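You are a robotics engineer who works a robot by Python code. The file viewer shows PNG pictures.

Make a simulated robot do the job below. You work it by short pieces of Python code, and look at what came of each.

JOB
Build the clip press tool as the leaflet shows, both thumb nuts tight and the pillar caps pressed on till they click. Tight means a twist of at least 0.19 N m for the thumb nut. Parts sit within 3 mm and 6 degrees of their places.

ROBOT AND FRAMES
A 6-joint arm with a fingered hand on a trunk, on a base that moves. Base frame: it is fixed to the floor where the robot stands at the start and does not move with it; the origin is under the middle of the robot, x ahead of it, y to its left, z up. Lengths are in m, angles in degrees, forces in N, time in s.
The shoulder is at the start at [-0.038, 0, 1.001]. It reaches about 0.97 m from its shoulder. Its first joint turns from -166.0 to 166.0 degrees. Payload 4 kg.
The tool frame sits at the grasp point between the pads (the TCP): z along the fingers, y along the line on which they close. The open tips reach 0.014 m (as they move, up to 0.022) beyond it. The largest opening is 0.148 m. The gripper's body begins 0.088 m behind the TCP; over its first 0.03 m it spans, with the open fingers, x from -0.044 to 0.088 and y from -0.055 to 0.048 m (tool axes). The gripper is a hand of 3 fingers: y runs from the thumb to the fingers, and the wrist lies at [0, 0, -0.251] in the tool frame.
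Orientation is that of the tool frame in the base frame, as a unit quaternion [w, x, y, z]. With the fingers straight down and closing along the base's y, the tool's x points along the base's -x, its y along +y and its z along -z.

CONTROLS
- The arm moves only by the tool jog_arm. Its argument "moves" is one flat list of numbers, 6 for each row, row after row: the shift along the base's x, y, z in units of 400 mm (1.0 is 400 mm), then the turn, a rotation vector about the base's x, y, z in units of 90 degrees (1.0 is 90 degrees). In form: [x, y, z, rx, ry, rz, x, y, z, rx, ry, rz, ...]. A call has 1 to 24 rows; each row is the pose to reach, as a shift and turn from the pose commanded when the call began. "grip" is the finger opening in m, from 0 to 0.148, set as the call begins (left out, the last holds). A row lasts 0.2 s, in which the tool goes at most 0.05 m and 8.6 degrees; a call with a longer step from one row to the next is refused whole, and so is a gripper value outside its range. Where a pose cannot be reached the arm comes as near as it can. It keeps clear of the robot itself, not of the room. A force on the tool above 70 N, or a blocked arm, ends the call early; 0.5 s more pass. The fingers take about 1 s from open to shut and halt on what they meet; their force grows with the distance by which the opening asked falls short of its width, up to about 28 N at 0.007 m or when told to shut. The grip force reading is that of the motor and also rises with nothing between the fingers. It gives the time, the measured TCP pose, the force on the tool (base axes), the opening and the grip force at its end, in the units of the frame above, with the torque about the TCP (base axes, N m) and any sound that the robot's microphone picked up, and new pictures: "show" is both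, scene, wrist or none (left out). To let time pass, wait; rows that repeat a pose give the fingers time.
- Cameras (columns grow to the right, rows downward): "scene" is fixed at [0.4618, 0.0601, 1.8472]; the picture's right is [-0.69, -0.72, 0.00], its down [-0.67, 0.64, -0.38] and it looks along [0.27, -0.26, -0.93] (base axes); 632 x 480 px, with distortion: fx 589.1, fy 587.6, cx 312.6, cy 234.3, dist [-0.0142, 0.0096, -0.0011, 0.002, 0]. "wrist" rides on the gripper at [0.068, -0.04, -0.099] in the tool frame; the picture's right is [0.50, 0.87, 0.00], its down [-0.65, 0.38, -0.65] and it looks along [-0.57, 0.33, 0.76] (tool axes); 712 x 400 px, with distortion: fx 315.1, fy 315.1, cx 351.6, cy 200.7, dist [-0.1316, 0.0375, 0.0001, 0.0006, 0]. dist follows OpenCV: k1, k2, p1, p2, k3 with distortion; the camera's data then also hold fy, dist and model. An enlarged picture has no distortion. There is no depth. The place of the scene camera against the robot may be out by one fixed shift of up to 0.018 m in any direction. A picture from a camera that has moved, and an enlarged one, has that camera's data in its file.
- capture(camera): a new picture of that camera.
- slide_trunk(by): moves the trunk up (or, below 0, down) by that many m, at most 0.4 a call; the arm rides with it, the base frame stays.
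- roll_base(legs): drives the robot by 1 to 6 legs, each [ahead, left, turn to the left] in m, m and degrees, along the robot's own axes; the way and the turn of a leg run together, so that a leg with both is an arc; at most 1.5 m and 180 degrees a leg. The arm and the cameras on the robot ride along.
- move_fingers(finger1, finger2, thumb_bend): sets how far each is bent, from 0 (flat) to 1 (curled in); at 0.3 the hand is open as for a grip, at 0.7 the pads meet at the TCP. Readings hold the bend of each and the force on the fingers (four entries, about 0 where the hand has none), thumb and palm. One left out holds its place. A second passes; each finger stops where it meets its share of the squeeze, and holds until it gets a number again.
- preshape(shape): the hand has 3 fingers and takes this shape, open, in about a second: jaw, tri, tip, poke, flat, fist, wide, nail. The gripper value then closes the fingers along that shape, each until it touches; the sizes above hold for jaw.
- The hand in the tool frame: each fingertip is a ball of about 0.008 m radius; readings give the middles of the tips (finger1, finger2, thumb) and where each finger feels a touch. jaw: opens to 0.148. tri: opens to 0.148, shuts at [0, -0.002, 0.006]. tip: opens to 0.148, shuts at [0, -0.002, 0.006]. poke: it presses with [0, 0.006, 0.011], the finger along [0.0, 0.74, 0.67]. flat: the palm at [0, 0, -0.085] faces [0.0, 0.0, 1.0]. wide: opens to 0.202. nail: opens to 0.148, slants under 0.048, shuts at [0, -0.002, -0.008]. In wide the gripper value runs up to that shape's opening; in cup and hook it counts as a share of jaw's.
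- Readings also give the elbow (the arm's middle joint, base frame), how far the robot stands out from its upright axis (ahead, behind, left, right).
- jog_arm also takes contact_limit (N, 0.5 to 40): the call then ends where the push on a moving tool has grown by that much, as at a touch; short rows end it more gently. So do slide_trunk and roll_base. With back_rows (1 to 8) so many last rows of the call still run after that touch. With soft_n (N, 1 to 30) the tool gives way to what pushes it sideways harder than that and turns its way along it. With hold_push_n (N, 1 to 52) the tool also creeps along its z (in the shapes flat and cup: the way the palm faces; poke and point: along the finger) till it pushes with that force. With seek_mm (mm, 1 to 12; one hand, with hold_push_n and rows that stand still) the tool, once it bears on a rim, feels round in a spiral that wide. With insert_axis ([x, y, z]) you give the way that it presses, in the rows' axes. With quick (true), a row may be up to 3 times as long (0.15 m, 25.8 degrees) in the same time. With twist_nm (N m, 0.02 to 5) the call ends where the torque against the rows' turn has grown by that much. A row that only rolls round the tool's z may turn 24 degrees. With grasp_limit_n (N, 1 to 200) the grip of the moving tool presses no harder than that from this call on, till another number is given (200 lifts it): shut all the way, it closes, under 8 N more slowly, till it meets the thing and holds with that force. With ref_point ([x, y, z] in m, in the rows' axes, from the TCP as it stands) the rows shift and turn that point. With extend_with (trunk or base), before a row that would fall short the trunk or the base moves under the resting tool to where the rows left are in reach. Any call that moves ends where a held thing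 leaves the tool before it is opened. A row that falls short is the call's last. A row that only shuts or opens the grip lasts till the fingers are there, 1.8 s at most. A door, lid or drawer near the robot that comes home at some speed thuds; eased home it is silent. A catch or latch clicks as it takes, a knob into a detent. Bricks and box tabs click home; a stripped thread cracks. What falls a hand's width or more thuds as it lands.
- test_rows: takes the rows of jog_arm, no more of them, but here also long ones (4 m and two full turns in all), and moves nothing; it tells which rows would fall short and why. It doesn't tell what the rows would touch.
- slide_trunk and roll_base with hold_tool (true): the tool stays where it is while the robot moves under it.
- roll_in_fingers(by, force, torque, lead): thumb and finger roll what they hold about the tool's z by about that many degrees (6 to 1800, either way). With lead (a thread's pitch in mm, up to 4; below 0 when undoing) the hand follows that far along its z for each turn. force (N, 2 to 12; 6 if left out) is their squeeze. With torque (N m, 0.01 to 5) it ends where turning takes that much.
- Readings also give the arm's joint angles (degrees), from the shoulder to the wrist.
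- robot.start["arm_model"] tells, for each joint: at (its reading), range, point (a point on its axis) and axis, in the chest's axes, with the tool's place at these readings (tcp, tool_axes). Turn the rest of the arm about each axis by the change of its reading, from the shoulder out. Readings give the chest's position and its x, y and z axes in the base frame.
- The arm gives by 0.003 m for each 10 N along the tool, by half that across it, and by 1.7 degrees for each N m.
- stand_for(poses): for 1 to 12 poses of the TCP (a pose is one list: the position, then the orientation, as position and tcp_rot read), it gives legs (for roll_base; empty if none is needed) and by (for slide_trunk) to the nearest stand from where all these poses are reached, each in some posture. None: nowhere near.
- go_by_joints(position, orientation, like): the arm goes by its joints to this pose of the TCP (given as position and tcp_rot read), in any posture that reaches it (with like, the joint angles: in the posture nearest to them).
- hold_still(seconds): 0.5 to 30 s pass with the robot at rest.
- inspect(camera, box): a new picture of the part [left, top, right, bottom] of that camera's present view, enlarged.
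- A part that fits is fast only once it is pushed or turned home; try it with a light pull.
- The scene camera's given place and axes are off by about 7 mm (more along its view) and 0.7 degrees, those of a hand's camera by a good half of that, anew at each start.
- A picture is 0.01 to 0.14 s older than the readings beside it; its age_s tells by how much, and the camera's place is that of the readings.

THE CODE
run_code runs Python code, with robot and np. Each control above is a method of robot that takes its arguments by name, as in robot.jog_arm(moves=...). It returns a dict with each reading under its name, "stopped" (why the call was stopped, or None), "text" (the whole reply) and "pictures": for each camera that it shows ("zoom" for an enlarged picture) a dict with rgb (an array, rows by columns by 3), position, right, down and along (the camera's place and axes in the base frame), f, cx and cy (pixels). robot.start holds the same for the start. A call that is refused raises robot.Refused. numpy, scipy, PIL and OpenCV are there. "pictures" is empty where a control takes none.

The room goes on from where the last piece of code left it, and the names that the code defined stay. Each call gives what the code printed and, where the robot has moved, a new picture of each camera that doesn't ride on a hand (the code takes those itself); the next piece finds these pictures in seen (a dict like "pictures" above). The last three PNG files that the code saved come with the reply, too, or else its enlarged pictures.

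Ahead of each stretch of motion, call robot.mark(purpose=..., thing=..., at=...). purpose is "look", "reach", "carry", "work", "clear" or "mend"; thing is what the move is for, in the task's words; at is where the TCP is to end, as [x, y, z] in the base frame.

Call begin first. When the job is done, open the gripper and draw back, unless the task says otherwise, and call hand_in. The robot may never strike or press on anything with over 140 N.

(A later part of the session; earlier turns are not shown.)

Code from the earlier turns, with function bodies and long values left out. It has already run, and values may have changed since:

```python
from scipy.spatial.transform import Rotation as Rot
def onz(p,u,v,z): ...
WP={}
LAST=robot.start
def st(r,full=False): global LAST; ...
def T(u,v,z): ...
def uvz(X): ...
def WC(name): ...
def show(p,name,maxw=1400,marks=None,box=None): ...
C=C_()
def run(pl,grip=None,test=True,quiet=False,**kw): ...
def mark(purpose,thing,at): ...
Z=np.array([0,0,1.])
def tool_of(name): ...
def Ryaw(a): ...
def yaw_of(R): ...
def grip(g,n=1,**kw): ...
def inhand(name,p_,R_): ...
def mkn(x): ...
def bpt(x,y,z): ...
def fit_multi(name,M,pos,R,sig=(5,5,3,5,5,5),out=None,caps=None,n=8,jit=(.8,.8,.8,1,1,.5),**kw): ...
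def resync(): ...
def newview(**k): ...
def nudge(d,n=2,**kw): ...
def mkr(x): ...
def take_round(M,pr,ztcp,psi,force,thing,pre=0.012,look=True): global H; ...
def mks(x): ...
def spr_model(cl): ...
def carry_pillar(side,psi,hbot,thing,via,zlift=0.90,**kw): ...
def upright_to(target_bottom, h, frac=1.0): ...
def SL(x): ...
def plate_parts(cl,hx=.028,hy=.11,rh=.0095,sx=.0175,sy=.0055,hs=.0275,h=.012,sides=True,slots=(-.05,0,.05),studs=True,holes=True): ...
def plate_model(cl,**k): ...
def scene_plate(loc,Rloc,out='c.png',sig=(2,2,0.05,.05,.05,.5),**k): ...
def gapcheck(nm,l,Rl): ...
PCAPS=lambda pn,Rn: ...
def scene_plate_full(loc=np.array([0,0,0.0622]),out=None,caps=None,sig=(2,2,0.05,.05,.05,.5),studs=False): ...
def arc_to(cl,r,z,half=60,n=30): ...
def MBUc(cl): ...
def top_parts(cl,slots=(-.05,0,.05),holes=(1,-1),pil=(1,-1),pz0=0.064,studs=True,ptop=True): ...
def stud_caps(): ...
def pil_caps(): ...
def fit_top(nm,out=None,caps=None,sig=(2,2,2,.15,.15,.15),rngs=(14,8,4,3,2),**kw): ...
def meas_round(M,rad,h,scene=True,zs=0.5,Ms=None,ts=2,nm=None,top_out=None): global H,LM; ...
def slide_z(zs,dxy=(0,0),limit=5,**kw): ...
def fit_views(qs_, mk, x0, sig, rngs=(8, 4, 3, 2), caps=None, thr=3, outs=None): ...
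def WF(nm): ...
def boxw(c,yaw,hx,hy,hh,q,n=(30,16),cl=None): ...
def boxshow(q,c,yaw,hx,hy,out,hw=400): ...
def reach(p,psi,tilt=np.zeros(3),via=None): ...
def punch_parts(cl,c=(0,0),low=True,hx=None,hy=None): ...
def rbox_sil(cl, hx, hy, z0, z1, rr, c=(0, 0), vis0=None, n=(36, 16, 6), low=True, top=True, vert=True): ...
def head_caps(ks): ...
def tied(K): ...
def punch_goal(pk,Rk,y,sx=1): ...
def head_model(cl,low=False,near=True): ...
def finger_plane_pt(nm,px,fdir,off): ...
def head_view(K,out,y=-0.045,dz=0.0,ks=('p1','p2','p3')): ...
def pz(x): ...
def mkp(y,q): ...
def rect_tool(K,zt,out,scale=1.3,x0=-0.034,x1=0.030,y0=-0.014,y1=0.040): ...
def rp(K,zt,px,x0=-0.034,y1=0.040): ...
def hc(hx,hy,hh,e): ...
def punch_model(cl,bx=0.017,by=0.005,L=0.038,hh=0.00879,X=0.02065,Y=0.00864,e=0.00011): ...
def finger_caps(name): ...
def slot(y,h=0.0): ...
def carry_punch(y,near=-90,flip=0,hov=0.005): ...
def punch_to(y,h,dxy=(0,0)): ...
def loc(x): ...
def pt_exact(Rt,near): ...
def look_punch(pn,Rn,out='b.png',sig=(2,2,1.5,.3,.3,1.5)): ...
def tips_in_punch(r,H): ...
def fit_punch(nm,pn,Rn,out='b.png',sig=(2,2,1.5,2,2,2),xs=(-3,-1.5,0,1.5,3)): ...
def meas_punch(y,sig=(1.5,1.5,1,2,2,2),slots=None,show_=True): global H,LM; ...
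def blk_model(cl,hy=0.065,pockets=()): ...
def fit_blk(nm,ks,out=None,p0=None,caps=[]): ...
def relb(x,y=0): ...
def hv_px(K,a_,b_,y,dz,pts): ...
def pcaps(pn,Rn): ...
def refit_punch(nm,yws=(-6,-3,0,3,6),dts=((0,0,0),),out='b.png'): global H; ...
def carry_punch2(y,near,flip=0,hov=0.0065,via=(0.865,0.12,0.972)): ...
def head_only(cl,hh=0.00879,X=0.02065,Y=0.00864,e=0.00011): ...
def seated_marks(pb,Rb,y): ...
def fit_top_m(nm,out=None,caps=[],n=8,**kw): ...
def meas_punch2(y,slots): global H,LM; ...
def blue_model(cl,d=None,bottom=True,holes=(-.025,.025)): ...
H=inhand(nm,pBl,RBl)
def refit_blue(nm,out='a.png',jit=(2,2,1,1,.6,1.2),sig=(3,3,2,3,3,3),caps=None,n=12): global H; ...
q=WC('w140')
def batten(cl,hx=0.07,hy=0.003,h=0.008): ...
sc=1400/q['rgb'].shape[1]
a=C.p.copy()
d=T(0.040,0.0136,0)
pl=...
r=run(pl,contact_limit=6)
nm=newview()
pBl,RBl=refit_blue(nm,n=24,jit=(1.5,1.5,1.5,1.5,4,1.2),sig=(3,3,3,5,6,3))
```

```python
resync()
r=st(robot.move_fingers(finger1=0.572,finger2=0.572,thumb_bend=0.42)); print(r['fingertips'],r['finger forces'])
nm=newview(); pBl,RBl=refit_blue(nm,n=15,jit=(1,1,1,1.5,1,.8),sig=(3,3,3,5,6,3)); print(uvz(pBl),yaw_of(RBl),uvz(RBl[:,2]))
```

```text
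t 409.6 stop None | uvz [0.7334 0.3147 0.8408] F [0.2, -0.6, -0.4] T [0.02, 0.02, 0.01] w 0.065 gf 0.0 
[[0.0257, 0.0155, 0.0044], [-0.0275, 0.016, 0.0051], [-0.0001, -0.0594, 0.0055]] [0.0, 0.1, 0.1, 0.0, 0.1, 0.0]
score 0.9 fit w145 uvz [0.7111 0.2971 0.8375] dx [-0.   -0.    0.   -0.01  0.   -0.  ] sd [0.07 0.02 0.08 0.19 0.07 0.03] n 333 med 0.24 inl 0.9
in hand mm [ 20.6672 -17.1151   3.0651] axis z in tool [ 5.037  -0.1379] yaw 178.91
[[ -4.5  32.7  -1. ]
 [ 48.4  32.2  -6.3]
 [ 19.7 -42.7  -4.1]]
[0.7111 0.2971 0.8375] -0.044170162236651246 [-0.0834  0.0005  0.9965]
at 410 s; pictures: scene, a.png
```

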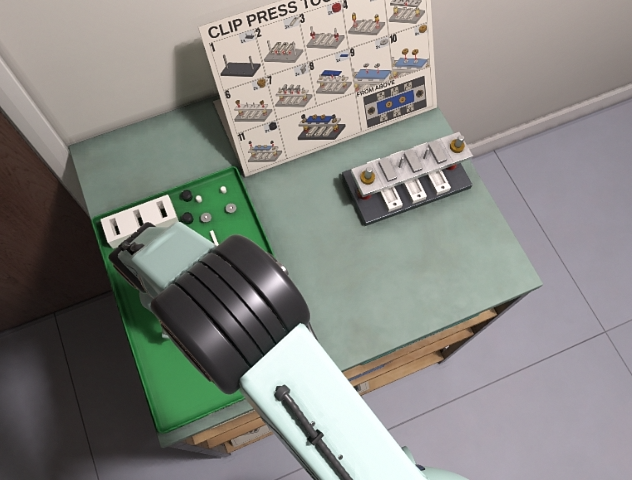

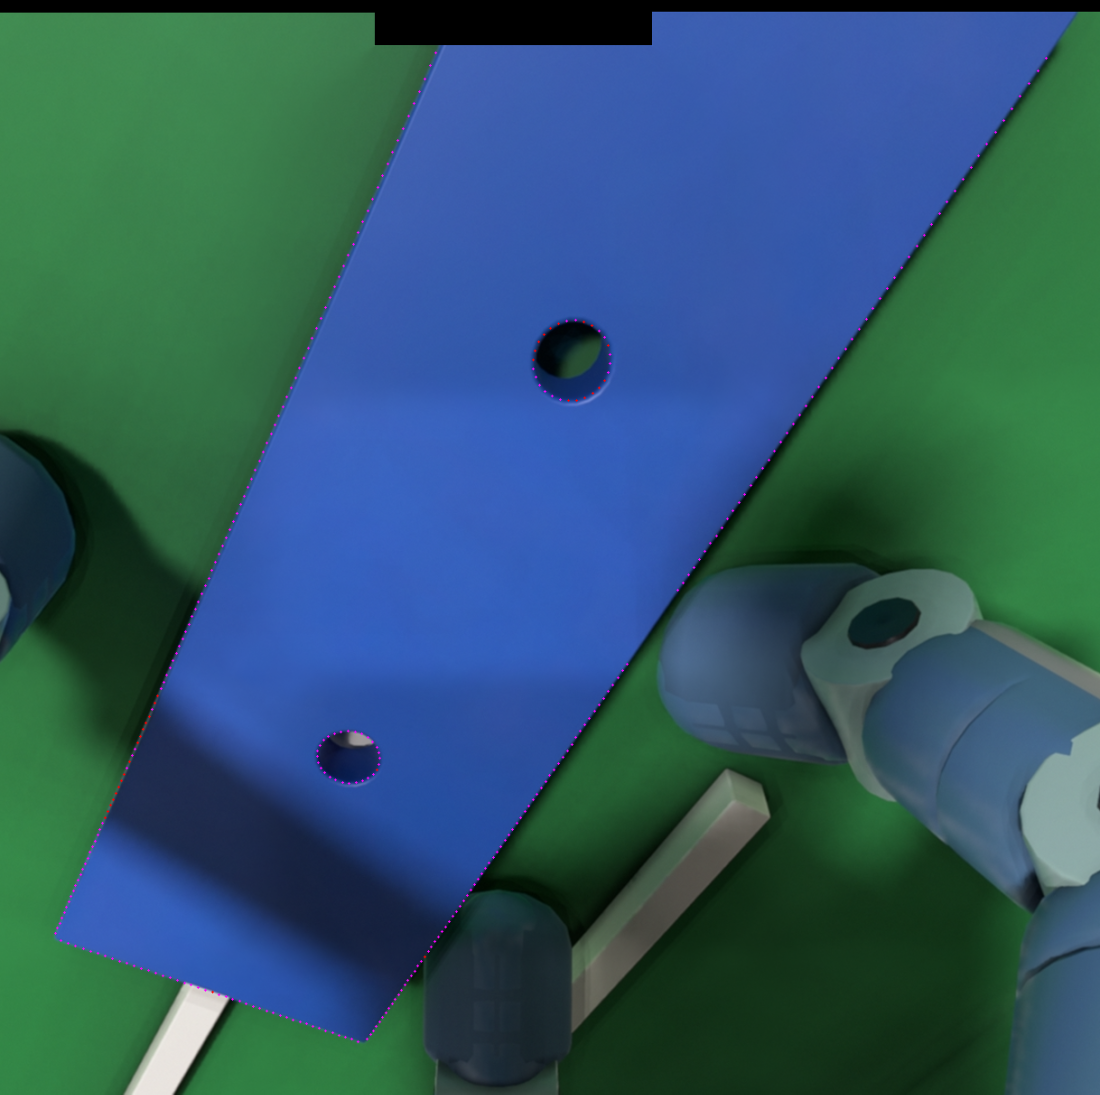

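```python
P,R=tool_of(nm); yb=yaw_of(RBl); tg=pBl+Ryaw(yb)@np.array([0.0005,0.0225,0]); tg[2]=P[2]-0.0006
g=C.p+(tg-P); mark('reach','blue plate',g); a=C.p.copy(); p0=C.psi; t0=C.tilt.copy(); print(uvz(g-a)*1000)
r=run([(a+(g-a)*f+h*1e-3*Z,p0+(yb-p0)*f,t0*(1-f)) for f,h in ((0.15,1),(0.5,2),(0.85,1.6),(1,0.6),(1,0))],contact_limit=3); print(r['fingertips'],r['finger forces'],r.get('touch'))
nm=newview(); q=WC(nm); pBl,RBl=fit_multi(nm,blue_model(RBl.T@(q['position']-pBl)),pBl,RBl,sig=(3,3,2,.4,.4,1),n=9,out='a.png',jit=(1.5,1.5,1,0,0,.4))
H=inhand(nm,pBl,RBl); print(tips_in_punch(LAST,H))
```

```text
[-20.5012   5.7974  -0.6   ]
t 410.9 stop None | uvz [0.7145 0.32   0.8416] F [-1.4, 0.6, -0.6] T [0.03, 0.02, -0.01] w 0.0661 gf 0.0 
    read-cmd mm [ 1.7367 -0.5647  1.    ] psi 0.02 -0.04 tilt [-0.1558  0.2035] j [-22.7, 43.4, 0.0, 101.9, -4.3, 29.7, -63.3] chest z 1.1573
[[0.0275, 0.0165, 0.0065], [-0.0278, 0.0161, 0.0062], [-0.0001, -0.0594, 0.0055]] [0.0, 0.0, 0.0, 0.1, 0.0, 0.0] None
score 0.92 fit w146 uvz [0.711  0.2969 0.839 ] dx [-0. -0.  0. -0. -0. -0.] sd [0.03 0.02 0.06 0.16 0.06 0.02] n 388 med 0.18 inl 0.92
in hand mm [  0.6611 -22.5669   3.3328] axis z in tool [5.0949 0.04  ] yaw 179.98
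[[-27.   39.1  -0.7]
 [ 28.1  38.7  -5.4]
 [  0.6 -36.8  -2.3]]
at 411 s; pictures: scene, a.png
```

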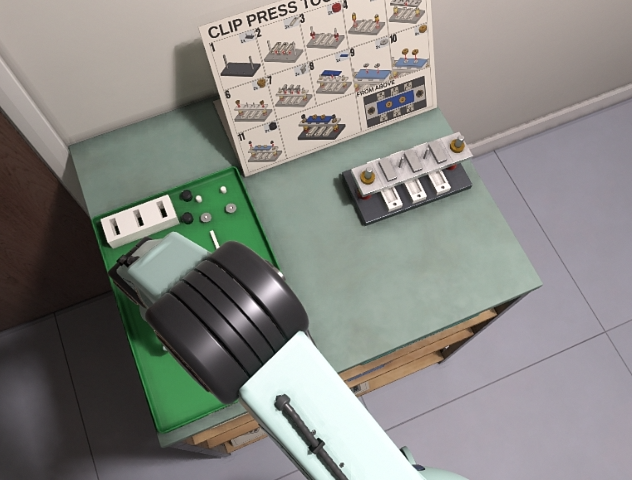

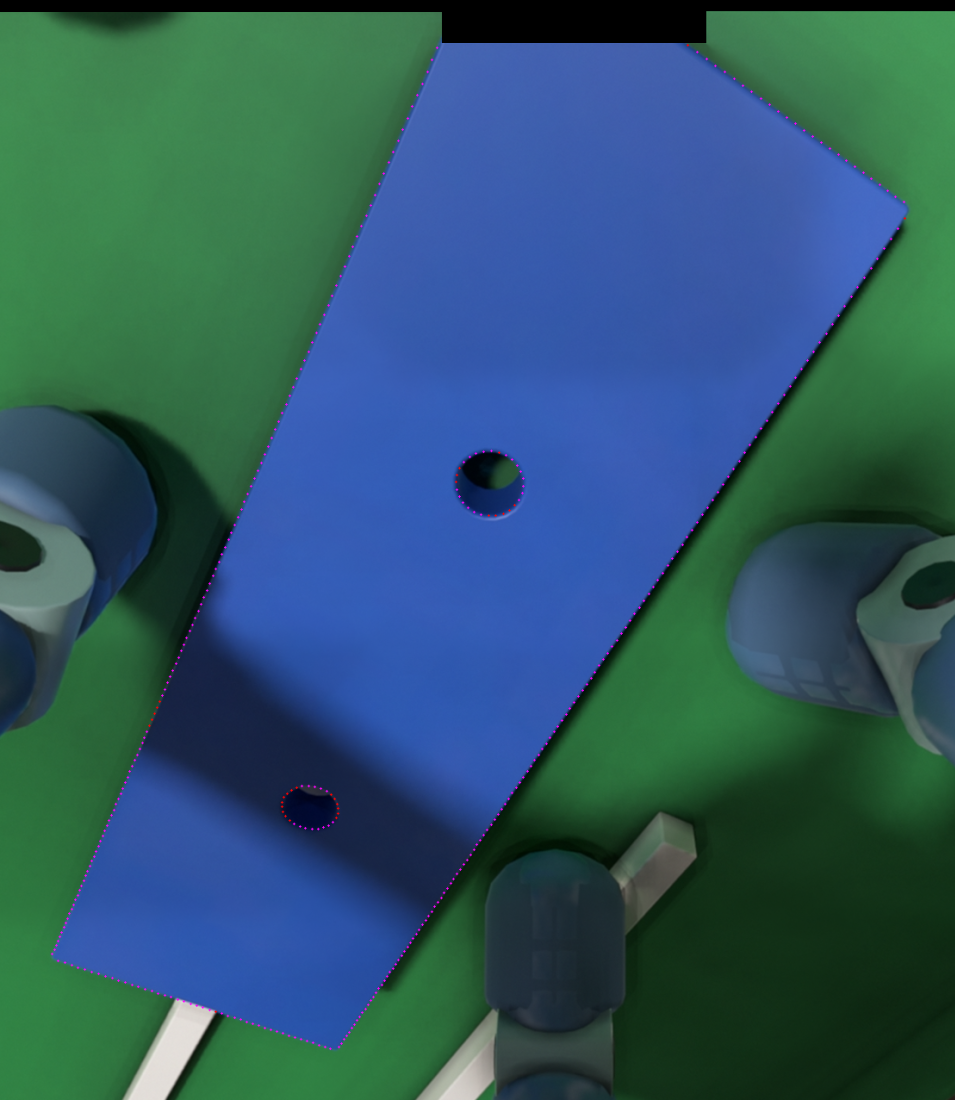

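```python
r=st(robot.move_fingers(finger1=0.655,finger2=0.655,thumb_bend=0.455)); print(r['fingertips'],r['finger forces'],tips_in_punch(r,H))
a=C.p.copy()
r=run([(a-z*1e-3*Z,C.psi,C.tilt) for z in (0.8,1.6,2.4,3.2,4.0)],contact_limit=2); print(r['fingertips'],r['finger forces'],r.get('touch'))
nm=newview(); q=WC(nm); pBl,RBl=fit_multi(nm,blue_model(RBl.T@(q['position']-pBl)),pBl,RBl,sig=(3,3,2,.4,.4,1),n=9,out='a.png',jit=(1.5,1.5,1,0,0,.4))
H=inhand(nm,pBl,RBl); print(tips_in_punch(LAST,H))
```

```text
t 411.9 stop None | uvz [0.715  0.3199 0.8418] F [0.3, 0.1, 1.0] T [-0.02, -0.01, -0.01] w 0.0509 gf 0.1 
[[0.0167, 0.0086, 0.0055], [-0.0161, 0.0089, 0.0061], [-0.0004, -0.0553, 0.0065]] [0.0, 0.1, 0.1, 0.1, 0.0, 0.1] [[-16.2  31.2  -0.7]
 [ 16.5  31.5  -4.2]
 [  0.8 -32.7  -3.3]]
t 413.5 stop stopped in row 5: the force on the tool changed by as much as was asked; the commanded pose now lies on the row's line, as far along as the tool got | uvz [0.7137 0.3202 0.8383] F [0.7, 0.3, 2.1] T [0.0, -0.01, -0.03] w 0.0499 gf 1.2 
    stopped in row 5: the force on the tool changed by as much as was asked; the commanded pose now lies on the row's line, as far along as the tool got
[[0.0154, 0.0084, 0.0054], [-0.0152, 0.0078, 0.0058], [-0.0004, -0.0553, 0.0065]] [0.4, 1.4, 0.1, 0.0, 0.0, 0.1] [[0.0131, 0.0086, 0.0152], [-0.0136, 0.0087, 0.0153], None]
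score 0.91 fit w147 uvz [0.7131 0.2967 0.8388] dx [-0.    0.    0.   -0.02 -0.   -0.  ] sd [0.03 0.02 0.06 0.16 0.05 0.02] n 365 med 0.21 inl 0.9
in hand mm [  0.691  -22.5409   1.4135] axis z in tool [5.0781 0.1057] yaw 179.98
[[-15.   30.9  -2.6]
 [ 15.4  30.3  -5.7]
 [  0.6 -32.7  -5.2]]
at 414 s; pictures: scene, a.png
```

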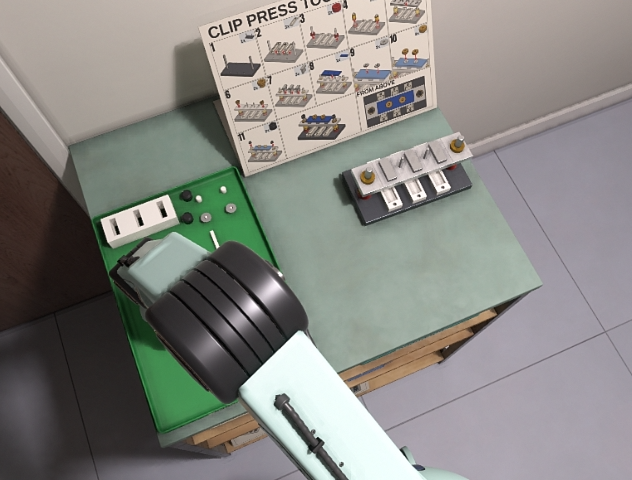

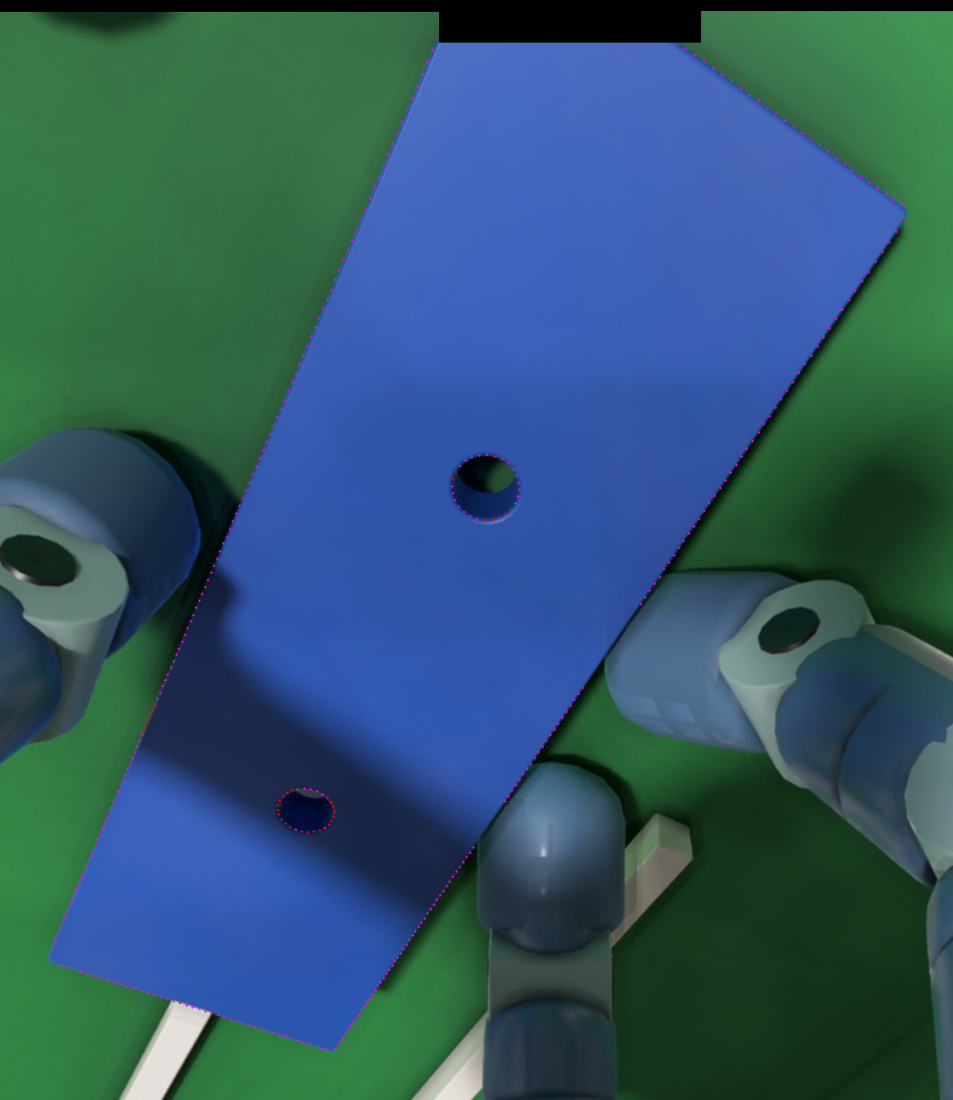

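```python
resync()
r=st(robot.move_fingers(finger1=0.70,finger2=0.70,thumb_bend=0.575)); print(r['fingertips'],r['finger forces'],r.get('touch'),uvz(np.array(r['contact_force'])))
r=st(robot.hold_still(seconds=0.6)); print(r['fingertips'],r['finger forces'],r.get('touch'),uvz(np.array(r['contact_force'])))
nm=newview(); pBl,RBl=refit_blue(nm,n=18,jit=(1,2.5,1,1.5,1,1),sig=(3,4,3,5,5,3))
```

```text
t 414.6 stop None | uvz [0.7137 0.3192 0.8419] F [-1.2, -0.2, 7.5] T [0.1, 0.08, 0.02] w 0.0412 gf 13.3 
[[0.0113, 0.0073, 0.008], [-0.0117, 0.0096, 0.0087], [-0.0001, -0.047, 0.0069]] [15.6, 2.5, 0.0, 0.0, 9.5, 0.1] [[0.0106, 0.0039, 0.0138], [-0.0115, 0.0033, 0.0079], [0.0, -0.0407, 0.0066]] [-1.041  -0.6295  7.5   ]
t 415.2 stop None | uvz [0.7139 0.3192 0.8418] F [-1.0, -1.6, 7.1] T [0.1, 0.08, 0.04] w 0.0412 gf 13.6 
[[0.0113, 0.0073, 0.008], [-0.0117, 0.0096, 0.0087], [-0.0001, -0.047, 0.0069]] [15.4, 2.5, 0.1, 0.0, 9.3, 0.0] [[0.011, 0.0038, 0.0132], [-0.0128, 0.0037, 0.0075], [0.0003, -0.0407, 0.0065]] [-0.3375 -1.8564  7.1   ]
score 0.88 fit w148 uvz [0.7128 0.2999 0.8372] dx [ 0.   -0.    0.   -0.01  0.01  0.  ] sd [0.02 0.02 0.07 0.19 0.07 0.03] n 313 med 0.3 inl 0.89
in hand mm [  0.7806 -19.1096   3.2841] axis z in tool [4.8041 0.9704] yaw 179.96
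[[-10.9  26.5  -3.4]
 [ 12.   28.8  -6. ]
 [  0.6 -27.8  -4.1]]
at 415 s; pictures: scene, a.png
```

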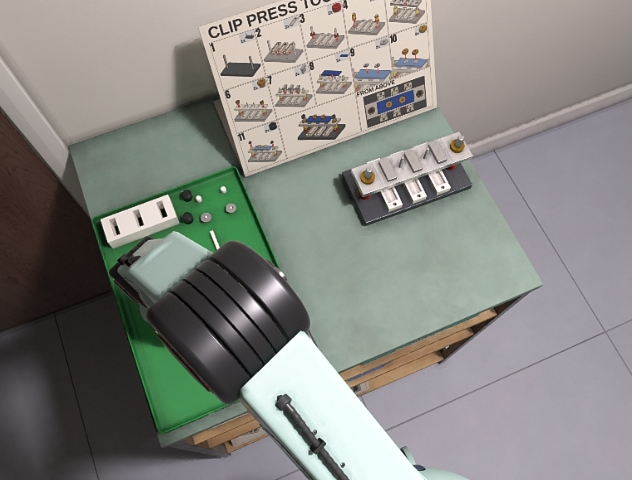

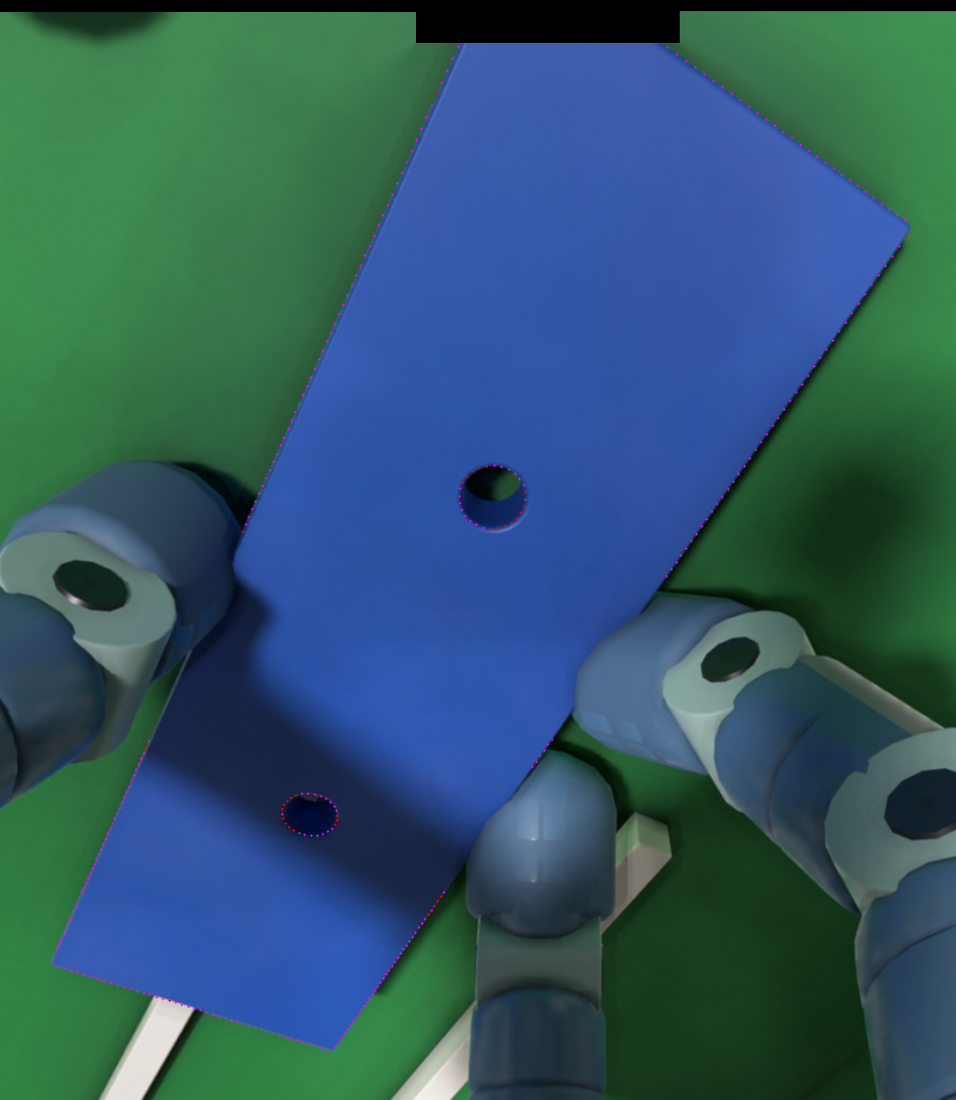

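```python
a=C.p.copy(); mark('carry','blue plate',bpt(*slot(0,0.020)))
r=run([(a+z*1e-3*Z,C.psi,C.tilt) for z in (2,5,9,12,13,13,13)]); print(r['fingertips'],r['finger forces'],r.get('touch'),[l for l in r['text'].split('\n') if 'mean' in l])
nm=newview(); pBl,RBl=refit_blue(nm,n=21,jit=(1,1.5,1,1.5,2,2.5),sig=(3,3,3,5,5,5))
```

```text
t 416.7 stop None | uvz [0.7132 0.3195 0.8515] F [-0.1, 0.0, -3.9] T [0.09, -0.05, 0.0] w 0.0417 gf 7.0 
    read-cmd mm [-0.4655 -0.7234  0.2   ] psi -0.09 0.02 tilt [0.0696 0.2466] j [-22.7, 42.1, 0.0, 102.2, -4.0, 30.7, -63.7] chest z 1.1573
[[0.0113, 0.0109, 0.0101], [-0.0122, 0.0114, 0.0092], [-0.0004, -0.0449, 0.0072]] [3.4, 3.9, 0.1, 0.1, 7.1, 0.1] [[0.0111, 0.0055, 0.0084], [-0.0117, 0.0054, 0.0085], [-0.0004, -0.0388, 0.0075]] ['mean force: [-0.61, 0.16, -4.02]']
score 0.87 fit w149 uvz [0.7126 0.3028 0.8466] dx [ 0.    0.    0.   -0.02  0.01  0.  ] sd [0.02 0.02 0.08 0.17 0.07 0.03] n 310 med 0.22 inl 0.87
in hand mm [  1.1717 -16.9913   4.6069] axis z in tool [7.0295 3.1786] yaw 179.89
[[-10.7  28.1  -2.7]
 [ 12.8  28.7  -4.6]
 [  1.2 -27.7  -4.3]]
at 417 s; pictures: scene, a.png
```

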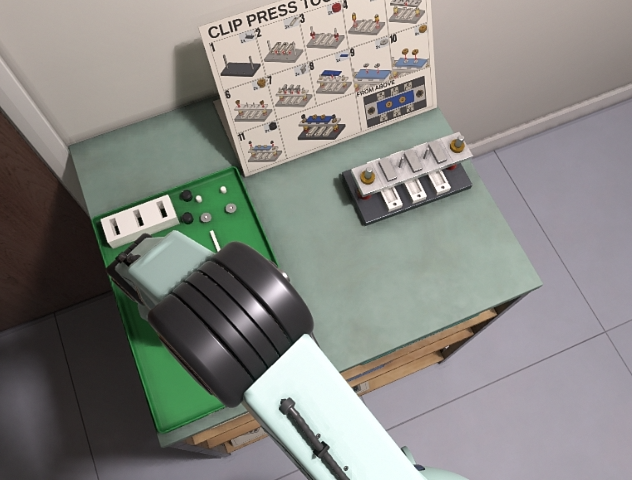

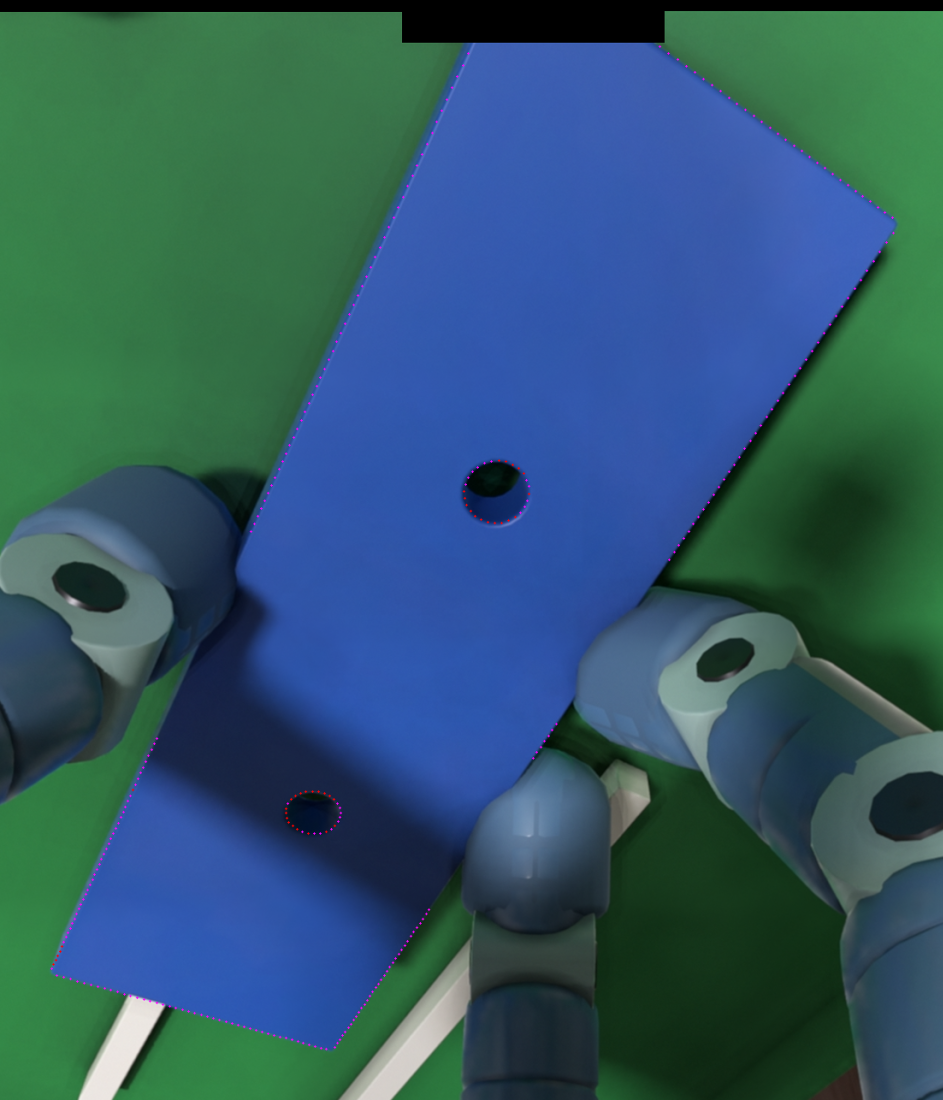

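```python
r=st(robot.move_fingers(thumb_bend=0.66)); print(r['fingertips'],r['finger forces'],r.get('touch'),uvz(np.array(r['contact_force'])))
r=st(robot.hold_still(seconds=0.6)); print(r['fingertips'],r['finger forces'],r.get('touch'),uvz(np.array(r['contact_force'])))
nm=newview(); pBl,RBl=refit_blue(nm,n=24,jit=(1,3,1,1.5,2,2),sig=(3,4,3,5,5,5))
```

```text
t 417.6 stop None | uvz [0.7132 0.3195 0.8514] F [0.5, 0.8, -4.2] T [0.09, -0.04, -0.05] w 0.0423 gf 6.6 
[[0.0114, 0.0113, 0.0097], [-0.0122, 0.0114, 0.0092], [-0.0004, -0.0454, 0.0085]] [2.2, 4.2, 0.0, 0.1, 6.5, 0.0] [[0.0117, 0.005, 0.0091], [-0.0121, 0.0054, 0.0079], [0.0003, -0.0386, 0.0091]] [ 0.1688  0.9282 -4.2   ]
t 418.2 stop None | uvz [0.7132 0.3195 0.8514] F [0.4, -0.4, -3.6] T [0.08, -0.04, 0.02] w 0.0423 gf 6.2 
[[0.0114, 0.0113, 0.0097], [-0.0122, 0.0114, 0.0092], [-0.0004, -0.0454, 0.0085]] [2.1, 4.2, 0.0, 0.0, 6.4, 0.0] [[0.0129, 0.0045, 0.0105], [-0.0112, 0.0054, 0.0078], [0.0001, -0.0394, 0.009]] [ 0.5196 -0.2238 -3.6   ]
score 0.82 fit w150 uvz [0.7123 0.3032 0.8445] dx [ 0.    0.   -0.01  0.03 -0.    0.01] sd [0.03 0.02 0.06 0.16 0.07 0.03] n 417 med 0.28 inl 0.84
in hand mm [  1.4316 -16.6078   6.5114] axis z in tool [11.1253  1.2487] yaw -179.71
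[[-10.5  27.9  -0.6]
 [ 12.7  28.2  -4.7]
 [  1.6 -28.7  -2.9]]
at 418 s; pictures: scene, a.png
```

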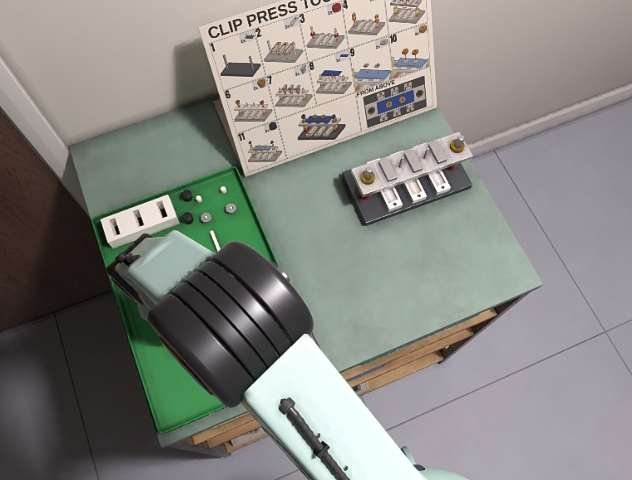

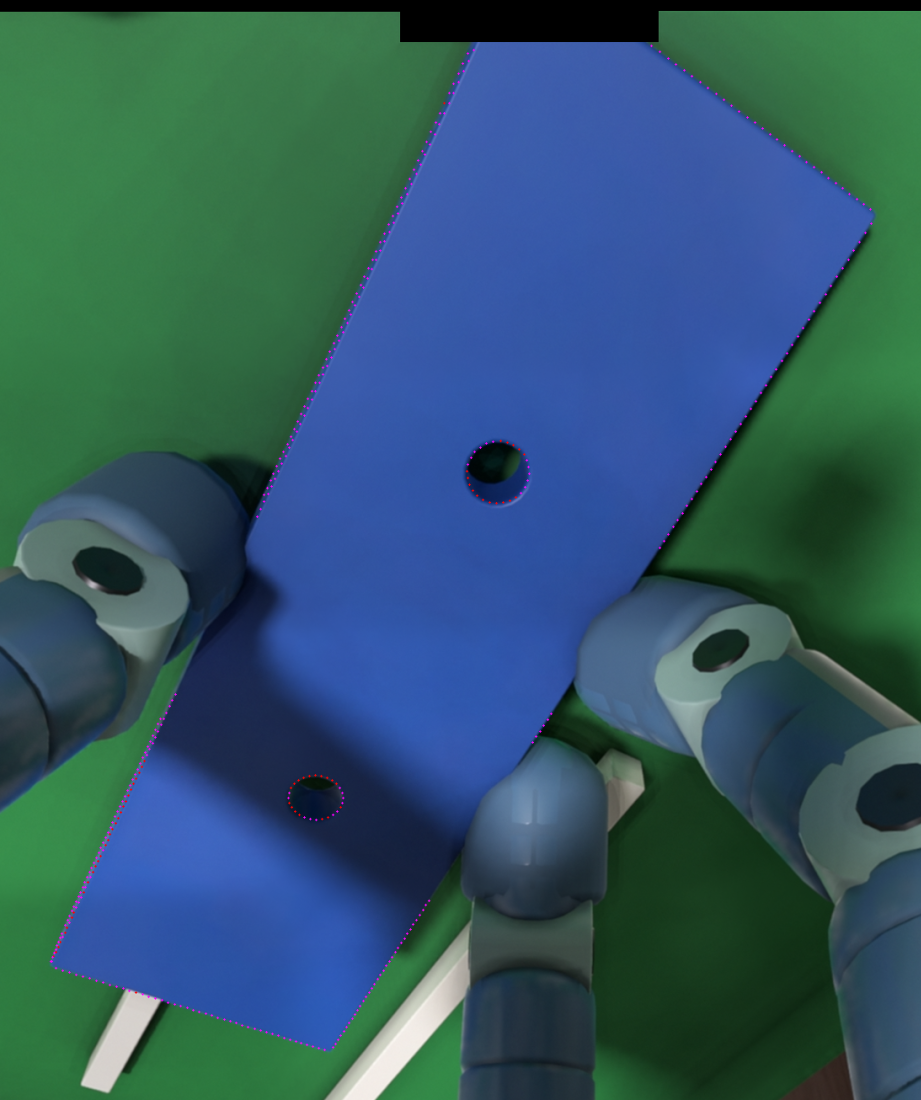

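```python
for k,v in WP.items():
    r_=v[1]
    if r_.get('grasp_force',0)>7 and r_.get('shape') in ('jaw','tip'):
        print(k,r_['shape'],r_['grasp_force'],(np.array(r_['fingertips'])*1000).round(0).astype(int).tolist(),r_['finger forces'][:2],r_['finger forces'][4],r_['contact_force'][2])
```

```text
w7 jaw 13.3 [[12, 12, 2], [-13, 13, 4], [0, -27, 6]] [7.6, 7.7] 15.1 -0.5
w8 jaw 14.7 [[13, 10, 5], [-14, 10, 3], [0, -28, 7]] [9.0, 9.4] 18.6 -0.2
w9 jaw 14.5 [[13, 10, 5], [-14, 10, 3], [0, -28, 7]] [9.3, 9.5] 18.9 0.8
w11 jaw 14.2 [[13, 12, 1], [-12, 12, 2], [0, -26, 5]] [7.3, 7.1] 14.4 0.0
w12 jaw 14.1 [[10, 12, 1], [-11, 11, 2], [0, -26, 6]] [7.1, 7.6] 14.6 -0.6
w13 jaw 14.0 [[10, 12, 2], [-11, 11, 2], [0, -26, 6]] [6.9, 6.9] 14.2 0.7
w16 jaw 13.6 [[10, 11, 2], [-10, 12, 2], [0, -26, 6]] [7.2, 7.2] 14.7 0.8
w17 jaw 14.0 [[10, 12, 2], [-9, 12, 2], [0, -26, 6]] [7.3, 7.5] 15.0 -1.0
w18 jaw 13.9 [[9, 12, 1], [-9, 12, 2], [0, -26, 6]] [7.9, 7.6] 15.3 0.7
w19 jaw 13.9 [[9, 12, 1], [-9, 12, 2], [0, -26, 6]] [7.8, 7.5] 15.4 0.7
w20 jaw 14.3 [[8, 12, 1], [-8, 11, 2], [0, -26, 6]] [8.1, 7.4] 15.3 1.6
w21 jaw 14.1 [[8, 12, 2], [-8, 12, 1], [0, -26, 6]] [8.0, 7.7] 15.3 1.5
w25 jaw 12.0 [[16, 9, 6], [-16, 9, 5], [0, -20, 5]] [8.7, 8.1] 8.2 0.4
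w26 jaw 12.1 [[16, 9, 6], [-16, 10, 4], [0, -19, 5]] [9.8, 9.3] 9.7 -0.8
w27 jaw 12.0 [[16, 9, 6], [-16, 10, 4], [0, -19, 5]] [9.7, 9.3] 9.7 -0.1
w28 jaw 12.4 [[16, 8, 5], [-16, 9, 4], [0, -20, 6]] [10.1, 10.5] 10.3 0.3
w30 jaw 10.5 [[18, 11, 6], [-18, 10, 6], [0, -19, 7]] [1.3, 1.9] 1.4 0.7
w31 jaw 12.3 [[18, 10, 6], [-17, 9, 4], [0, -17, 5]] [10.1, 9.9] 9.9 -0.1
w32 jaw 11.6 [[18, 10, 6], [-17, 9, 4], [0, -17, 5]] [10.1, 9.8] 9.9 -0.7
w33 jaw 12.1 [[18, 10, 6], [-18, 10, 5], [0, -16, 5]] [10.6, 11.8] 11.4 0.5
w35 jaw 8.6 [[17, 10, 5], [-12, 9, 5], [0, -18, 5]] [5.4, 5.0] 5.4 -1.0
w36 jaw 12.5 [[17, 9, 5], [-13, 7, 5], [0, -18, 5]] [11.7, 6.7] 11.8 -0.5
w37 jaw 11.8 [[17, 9, 5], [-13, 7, 5], [0, -18, 5]] [12.0, 7.0] 12.2 -1.0
w38 jaw 11.4 [[17, 9, 5], [-13, 7, 5], [0, -18, 5]] [12.7, 7.4] 12.5 3.0
w40 jaw 8.6 [[15, 9, 5], [-16, 9, 6], [0, -17, 5]] [6.8, 6.9] 7.2 -0.8
w41 jaw 8.5 [[15, 9, 5], [-17, 9, 5], [0, -17, 6]] [6.9, 7.6] 7.2 -0.8
w42 jaw 8.6 [[15, 9, 5], [-16, 10, 6], [0, -17, 6]] [6.8, 7.1] 6.9 0.7
w43 jaw 11.6 [[15, 9, 5], [-16, 9, 5], [0, -16, 6]] [10.5, 10.8] 10.2 4.3
w45 jaw 24.2 [[34, 21, 6], [-31, 20, 5], [0, -47, 6]] [3.2, 3.9] 6.4 -0.2
w46 jaw 23.8 [[18, 14, 2], [-16, 16, 3], [0, -50, 6]] [15.6, 17.0] 32.7 -4.0
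w47 jaw 24.1 [[19, 15, 2], [-16, 15, 2], [0, -50, 6]] [15.1, 16.7] 31.8 -3.9
w48 jaw 23.5 [[19, 15, 2], [-15, 15, 3], [0, -50, 6]] [15.1, 16.7] 31.9 -3.9
w49 jaw 24.2 [[19, 15, 2], [-15, 15, 3], [0, -50, 6]] [15.2, 16.8] 31.9 -3.7
w50 jaw 23.9 [[19, 15, 2], [-15, 15, 3], [0, -50, 6]] [15.1, 16.7] 31.9 -2.6
w51 jaw 23.7 [[19, 15, 2], [-16, 15, 2], [0, -50, 6]] [15.1, 16.8] 32.0 -0.2
w52 jaw 23.9 [[19, 15, 2], [-16, 15, 2], [0, -50, 6]] [15.1, 16.9] 32.0 0.4
w53 jaw 23.9 [[19, 15, 2], [-15, 15, 3], [0, -50, 6]] [15.3, 17.0] 31.8 -3.1
w56 jaw 11.8 [[14, 8, 6], [-15, 9, 6], [0, -20, 4]] [10.8, 10.4] 9.7 0.2
w57 jaw 11.9 [[14, 8, 6], [-15, 9, 6], [0, -20, 4]] [10.6, 9.9] 10.1 -0.5
w58 jaw 12.1 [[14, 8, 6], [-15, 8, 6], [0, -20, 4]] [10.4, 9.9] 10.2 -0.2
w59 jaw 12.4 [[14, 8, 6], [-15, 8, 6], [0, -20, 4]] [10.4, 10.5] 11.1 -1.0
w61 jaw 12.5 [[15, 9, 6], [-16, 9, 5], [0, -18, 6]] [8.9, 8.9] 8.4 -0.5
w62 jaw 11.9 [[15, 9, 6], [-15, 10, 4], [0, -18, 5]] [10.7, 10.4] 10.5 0.1
w63 jaw 11.8 [[15, 9, 6], [-16, 9, 6], [0, -18, 5]] [10.8, 10.5] 11.0 -0.2
w64 jaw 11.5 [[15, 8, 5], [-16, 8, 5], [0, -18, 5]] [11.0, 11.5] 10.9 0.8
w67 jaw 11.5 [[14, 11, 3], [-19, 12, 6], [0, -37, 5]] [7.3, 9.8] 9.5 -0.7
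w68 jaw 11.6 [[13, 7, 3], [-14, 5, 3], [1, -31, 4]] [6.2, 5.1] 9.8 0.0
w87 jaw 7.2 [[41, 24, 6], [-41, 24, 5], [0, -53, 6]] [0.0, 0.0] 0.0 -0.3
w141 tip 11.8 [[29, 17, 6], [-24, 15, 7], [0, -43, 6]] [0.0, 4.3] 0.7 2.0
w142 tip 15.7 [[15, 12, 2], [-12, 12, 3], [0, -42, 7]] [9.8, 12.7] 21.3 3.4
w143 tip 16.3 [[11, 12, 1], [-10, 13, 2], [0, -42, 7]] [7.8, 10.5] 18.8 -3.0
w144 tip 15.9 [[12, 10, 2], [-10, 11, 1], [0, -43, 6]] [9.9, 11.5] 21.2 -1.8
at 418 s; pictures: none, as the robot has not moved
```

```python
a=C.p.copy(); d=T(0,-0.002,0); mark('mend','blue plate',a+d-0.009*Z)
r=run([(a+d*f-z*1e-3*Z,C.psi,C.tilt) for f,z in ((0.5,1.5),(1,4),(1,6.3),(1,8),(1,9.3),(1,10.4),(1,11.4),(1,12.2))],contact_limit=12); print(r['fingertips'],r['finger forces'],r.get('touch'),uvz(np.array(r['contact_force'])))
nm=newview(); H=(H[0]+np.array([0,0,-0.002]),Rot.from_euler('y',-5,degrees=True).as_matrix()@H[1]); print(np.degrees(H[1][:2,2])); pBl,RBl=refit_blue(nm,n=24,jit=(1,1.5,1.5,1.5,4,1.5),sig=(3,4,3,5,6,5)); print(uvz(pBl),yaw_of(RBl),uvz(RBl[:,2]))
```

```text
t 420.0 stop None | uvz [0.7128 0.3177 0.8438] F [-0.7, 0.3, 7.6] T [0.1, 0.08, 0.0] w 0.0423 gf 9.9 
    read-cmd mm [-0.9329 -0.5238  4.7   ] psi -0.09 0.02 tilt [ 0.0645 -0.3377] j [-22.6, 42.9, 0.0, 102.5, -4.6, 29.3, -63.3] chest z 1.1574
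[[0.0121, 0.0113, 0.0096], [-0.0122, 0.0114, 0.0092], [-0.0004, -0.0454, 0.0085]] [9.4, 3.9, 0.0, 0.0, 7.2, 0.0] [[0.0136, 0.007, 0.0168], [-0.0125, 0.006, 0.0076], [-0.0001, -0.0394, 0.009]] [-0.7613  0.0199  7.6   ]
[15.9804  1.2487]
score 0.77 fit w151 uvz [0.7131 0.3004 0.8371] dx [ 0.    0.    0.   -0.03  0.01 -0.  ] sd [0.02 0.02 0.07 0.23 0.07 0.03] n 408 med 0.35 inl 0.74
in hand mm [  0.9748 -16.9856   5.8553] axis z in tool [ 4.5094 -1.153 ] yaw -179.65
[[-11.6  28.2  -3.4]
 [ 12.7  28.4  -4.9]
 [  1.3 -28.5  -2.2]]
[0.7131 0.3004 0.8371] -0.47218988823274693 [-0.084  -0.0197  0.9963]
at 420 s; pictures: scene, a.png
```

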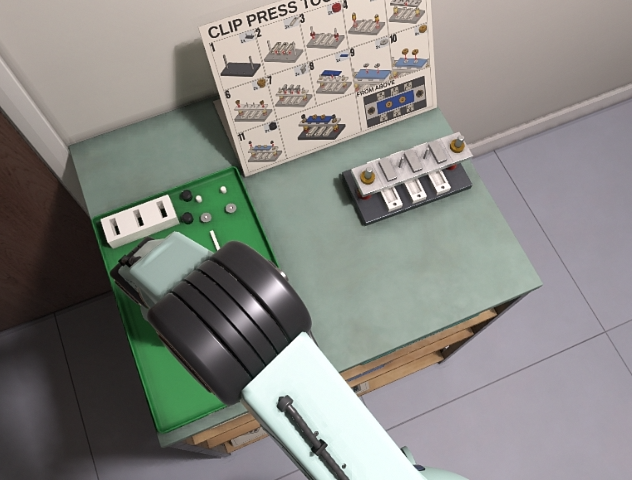

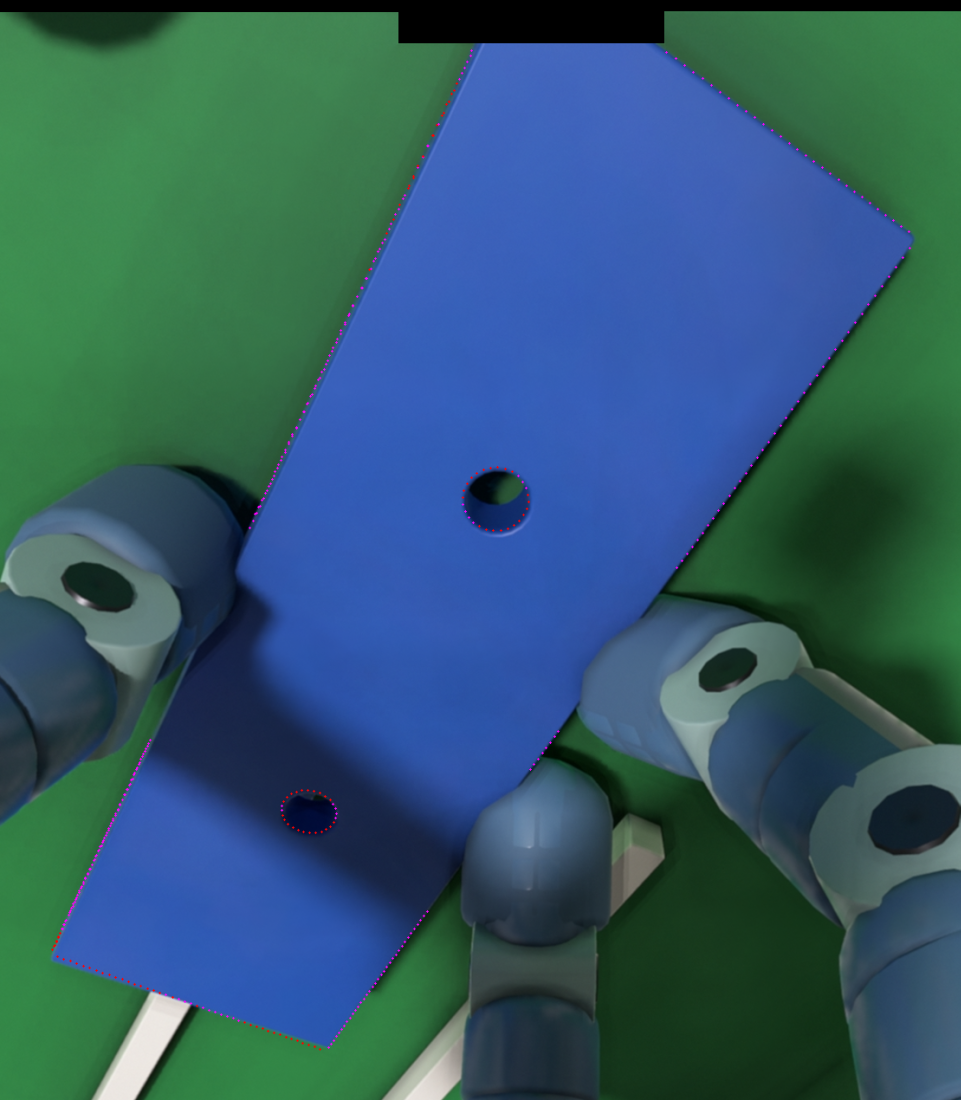

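```python
resync()
r=grip(0.0,n=5,grasp_limit_n=18,hold_push_n=4)
nm=newview(); H0=H; best=None
pBl,RBl=refit_blue(nm,n=30,jit=(1,2.5,2.5,3,1.5,1.5),sig=(3,4,4,6,5,5)); print(uvz(pBl),yaw_of(RBl),uvz(RBl[:,2]),uvz(np.array(LAST['contact_force'])))
```

```text
t 421.5 stop None | uvz [0.7133 0.3184 0.8419] F [1.1, 1.8, -0.5] T [0.01, -0.01, 0.01] w 0.0323 gf 17.9 
    ['t: 421.5', 'position: [0.7805, 0.0321, 0.8419]']
    tips [[0.0039, 0.009, 0.007], [-0.0079, 0.0083, 0.0062], [-0.0003, -0.0438, 0.008]] ff [21.4, 20.3, 0.1, 0.1, 27.6] touch [[0.0037, 0.0058, 0.0074], [-0.0047, 0.0061, 0.0069], [-0.0008, -0.0399, 0.0085]]
score 0.9 fit w152 uvz [0.7129 0.2999 0.8375] dx [-0.   -0.    0.   -0.01  0.   -0.  ] sd [0.02 0.02 0.07 0.18 0.06 0.03] n 302 med 0.3 inl 0.88
in hand mm [  0.8915 -17.6867   3.458 ] axis z in tool [ 4.5672 -0.4538] yaw -179.12
[[ -3.7  26.6  -3.5]
 [  8.1  26.1  -3.6]
 [  1.2 -26.1  -4.4]]
[0.7129 0.2999 0.8375] -0.9238031208419288 [-0.0841 -0.0054  0.9964] [ 0.3565  2.0792 -0.5   ]
at 422 s; pictures: scene, a.png
```

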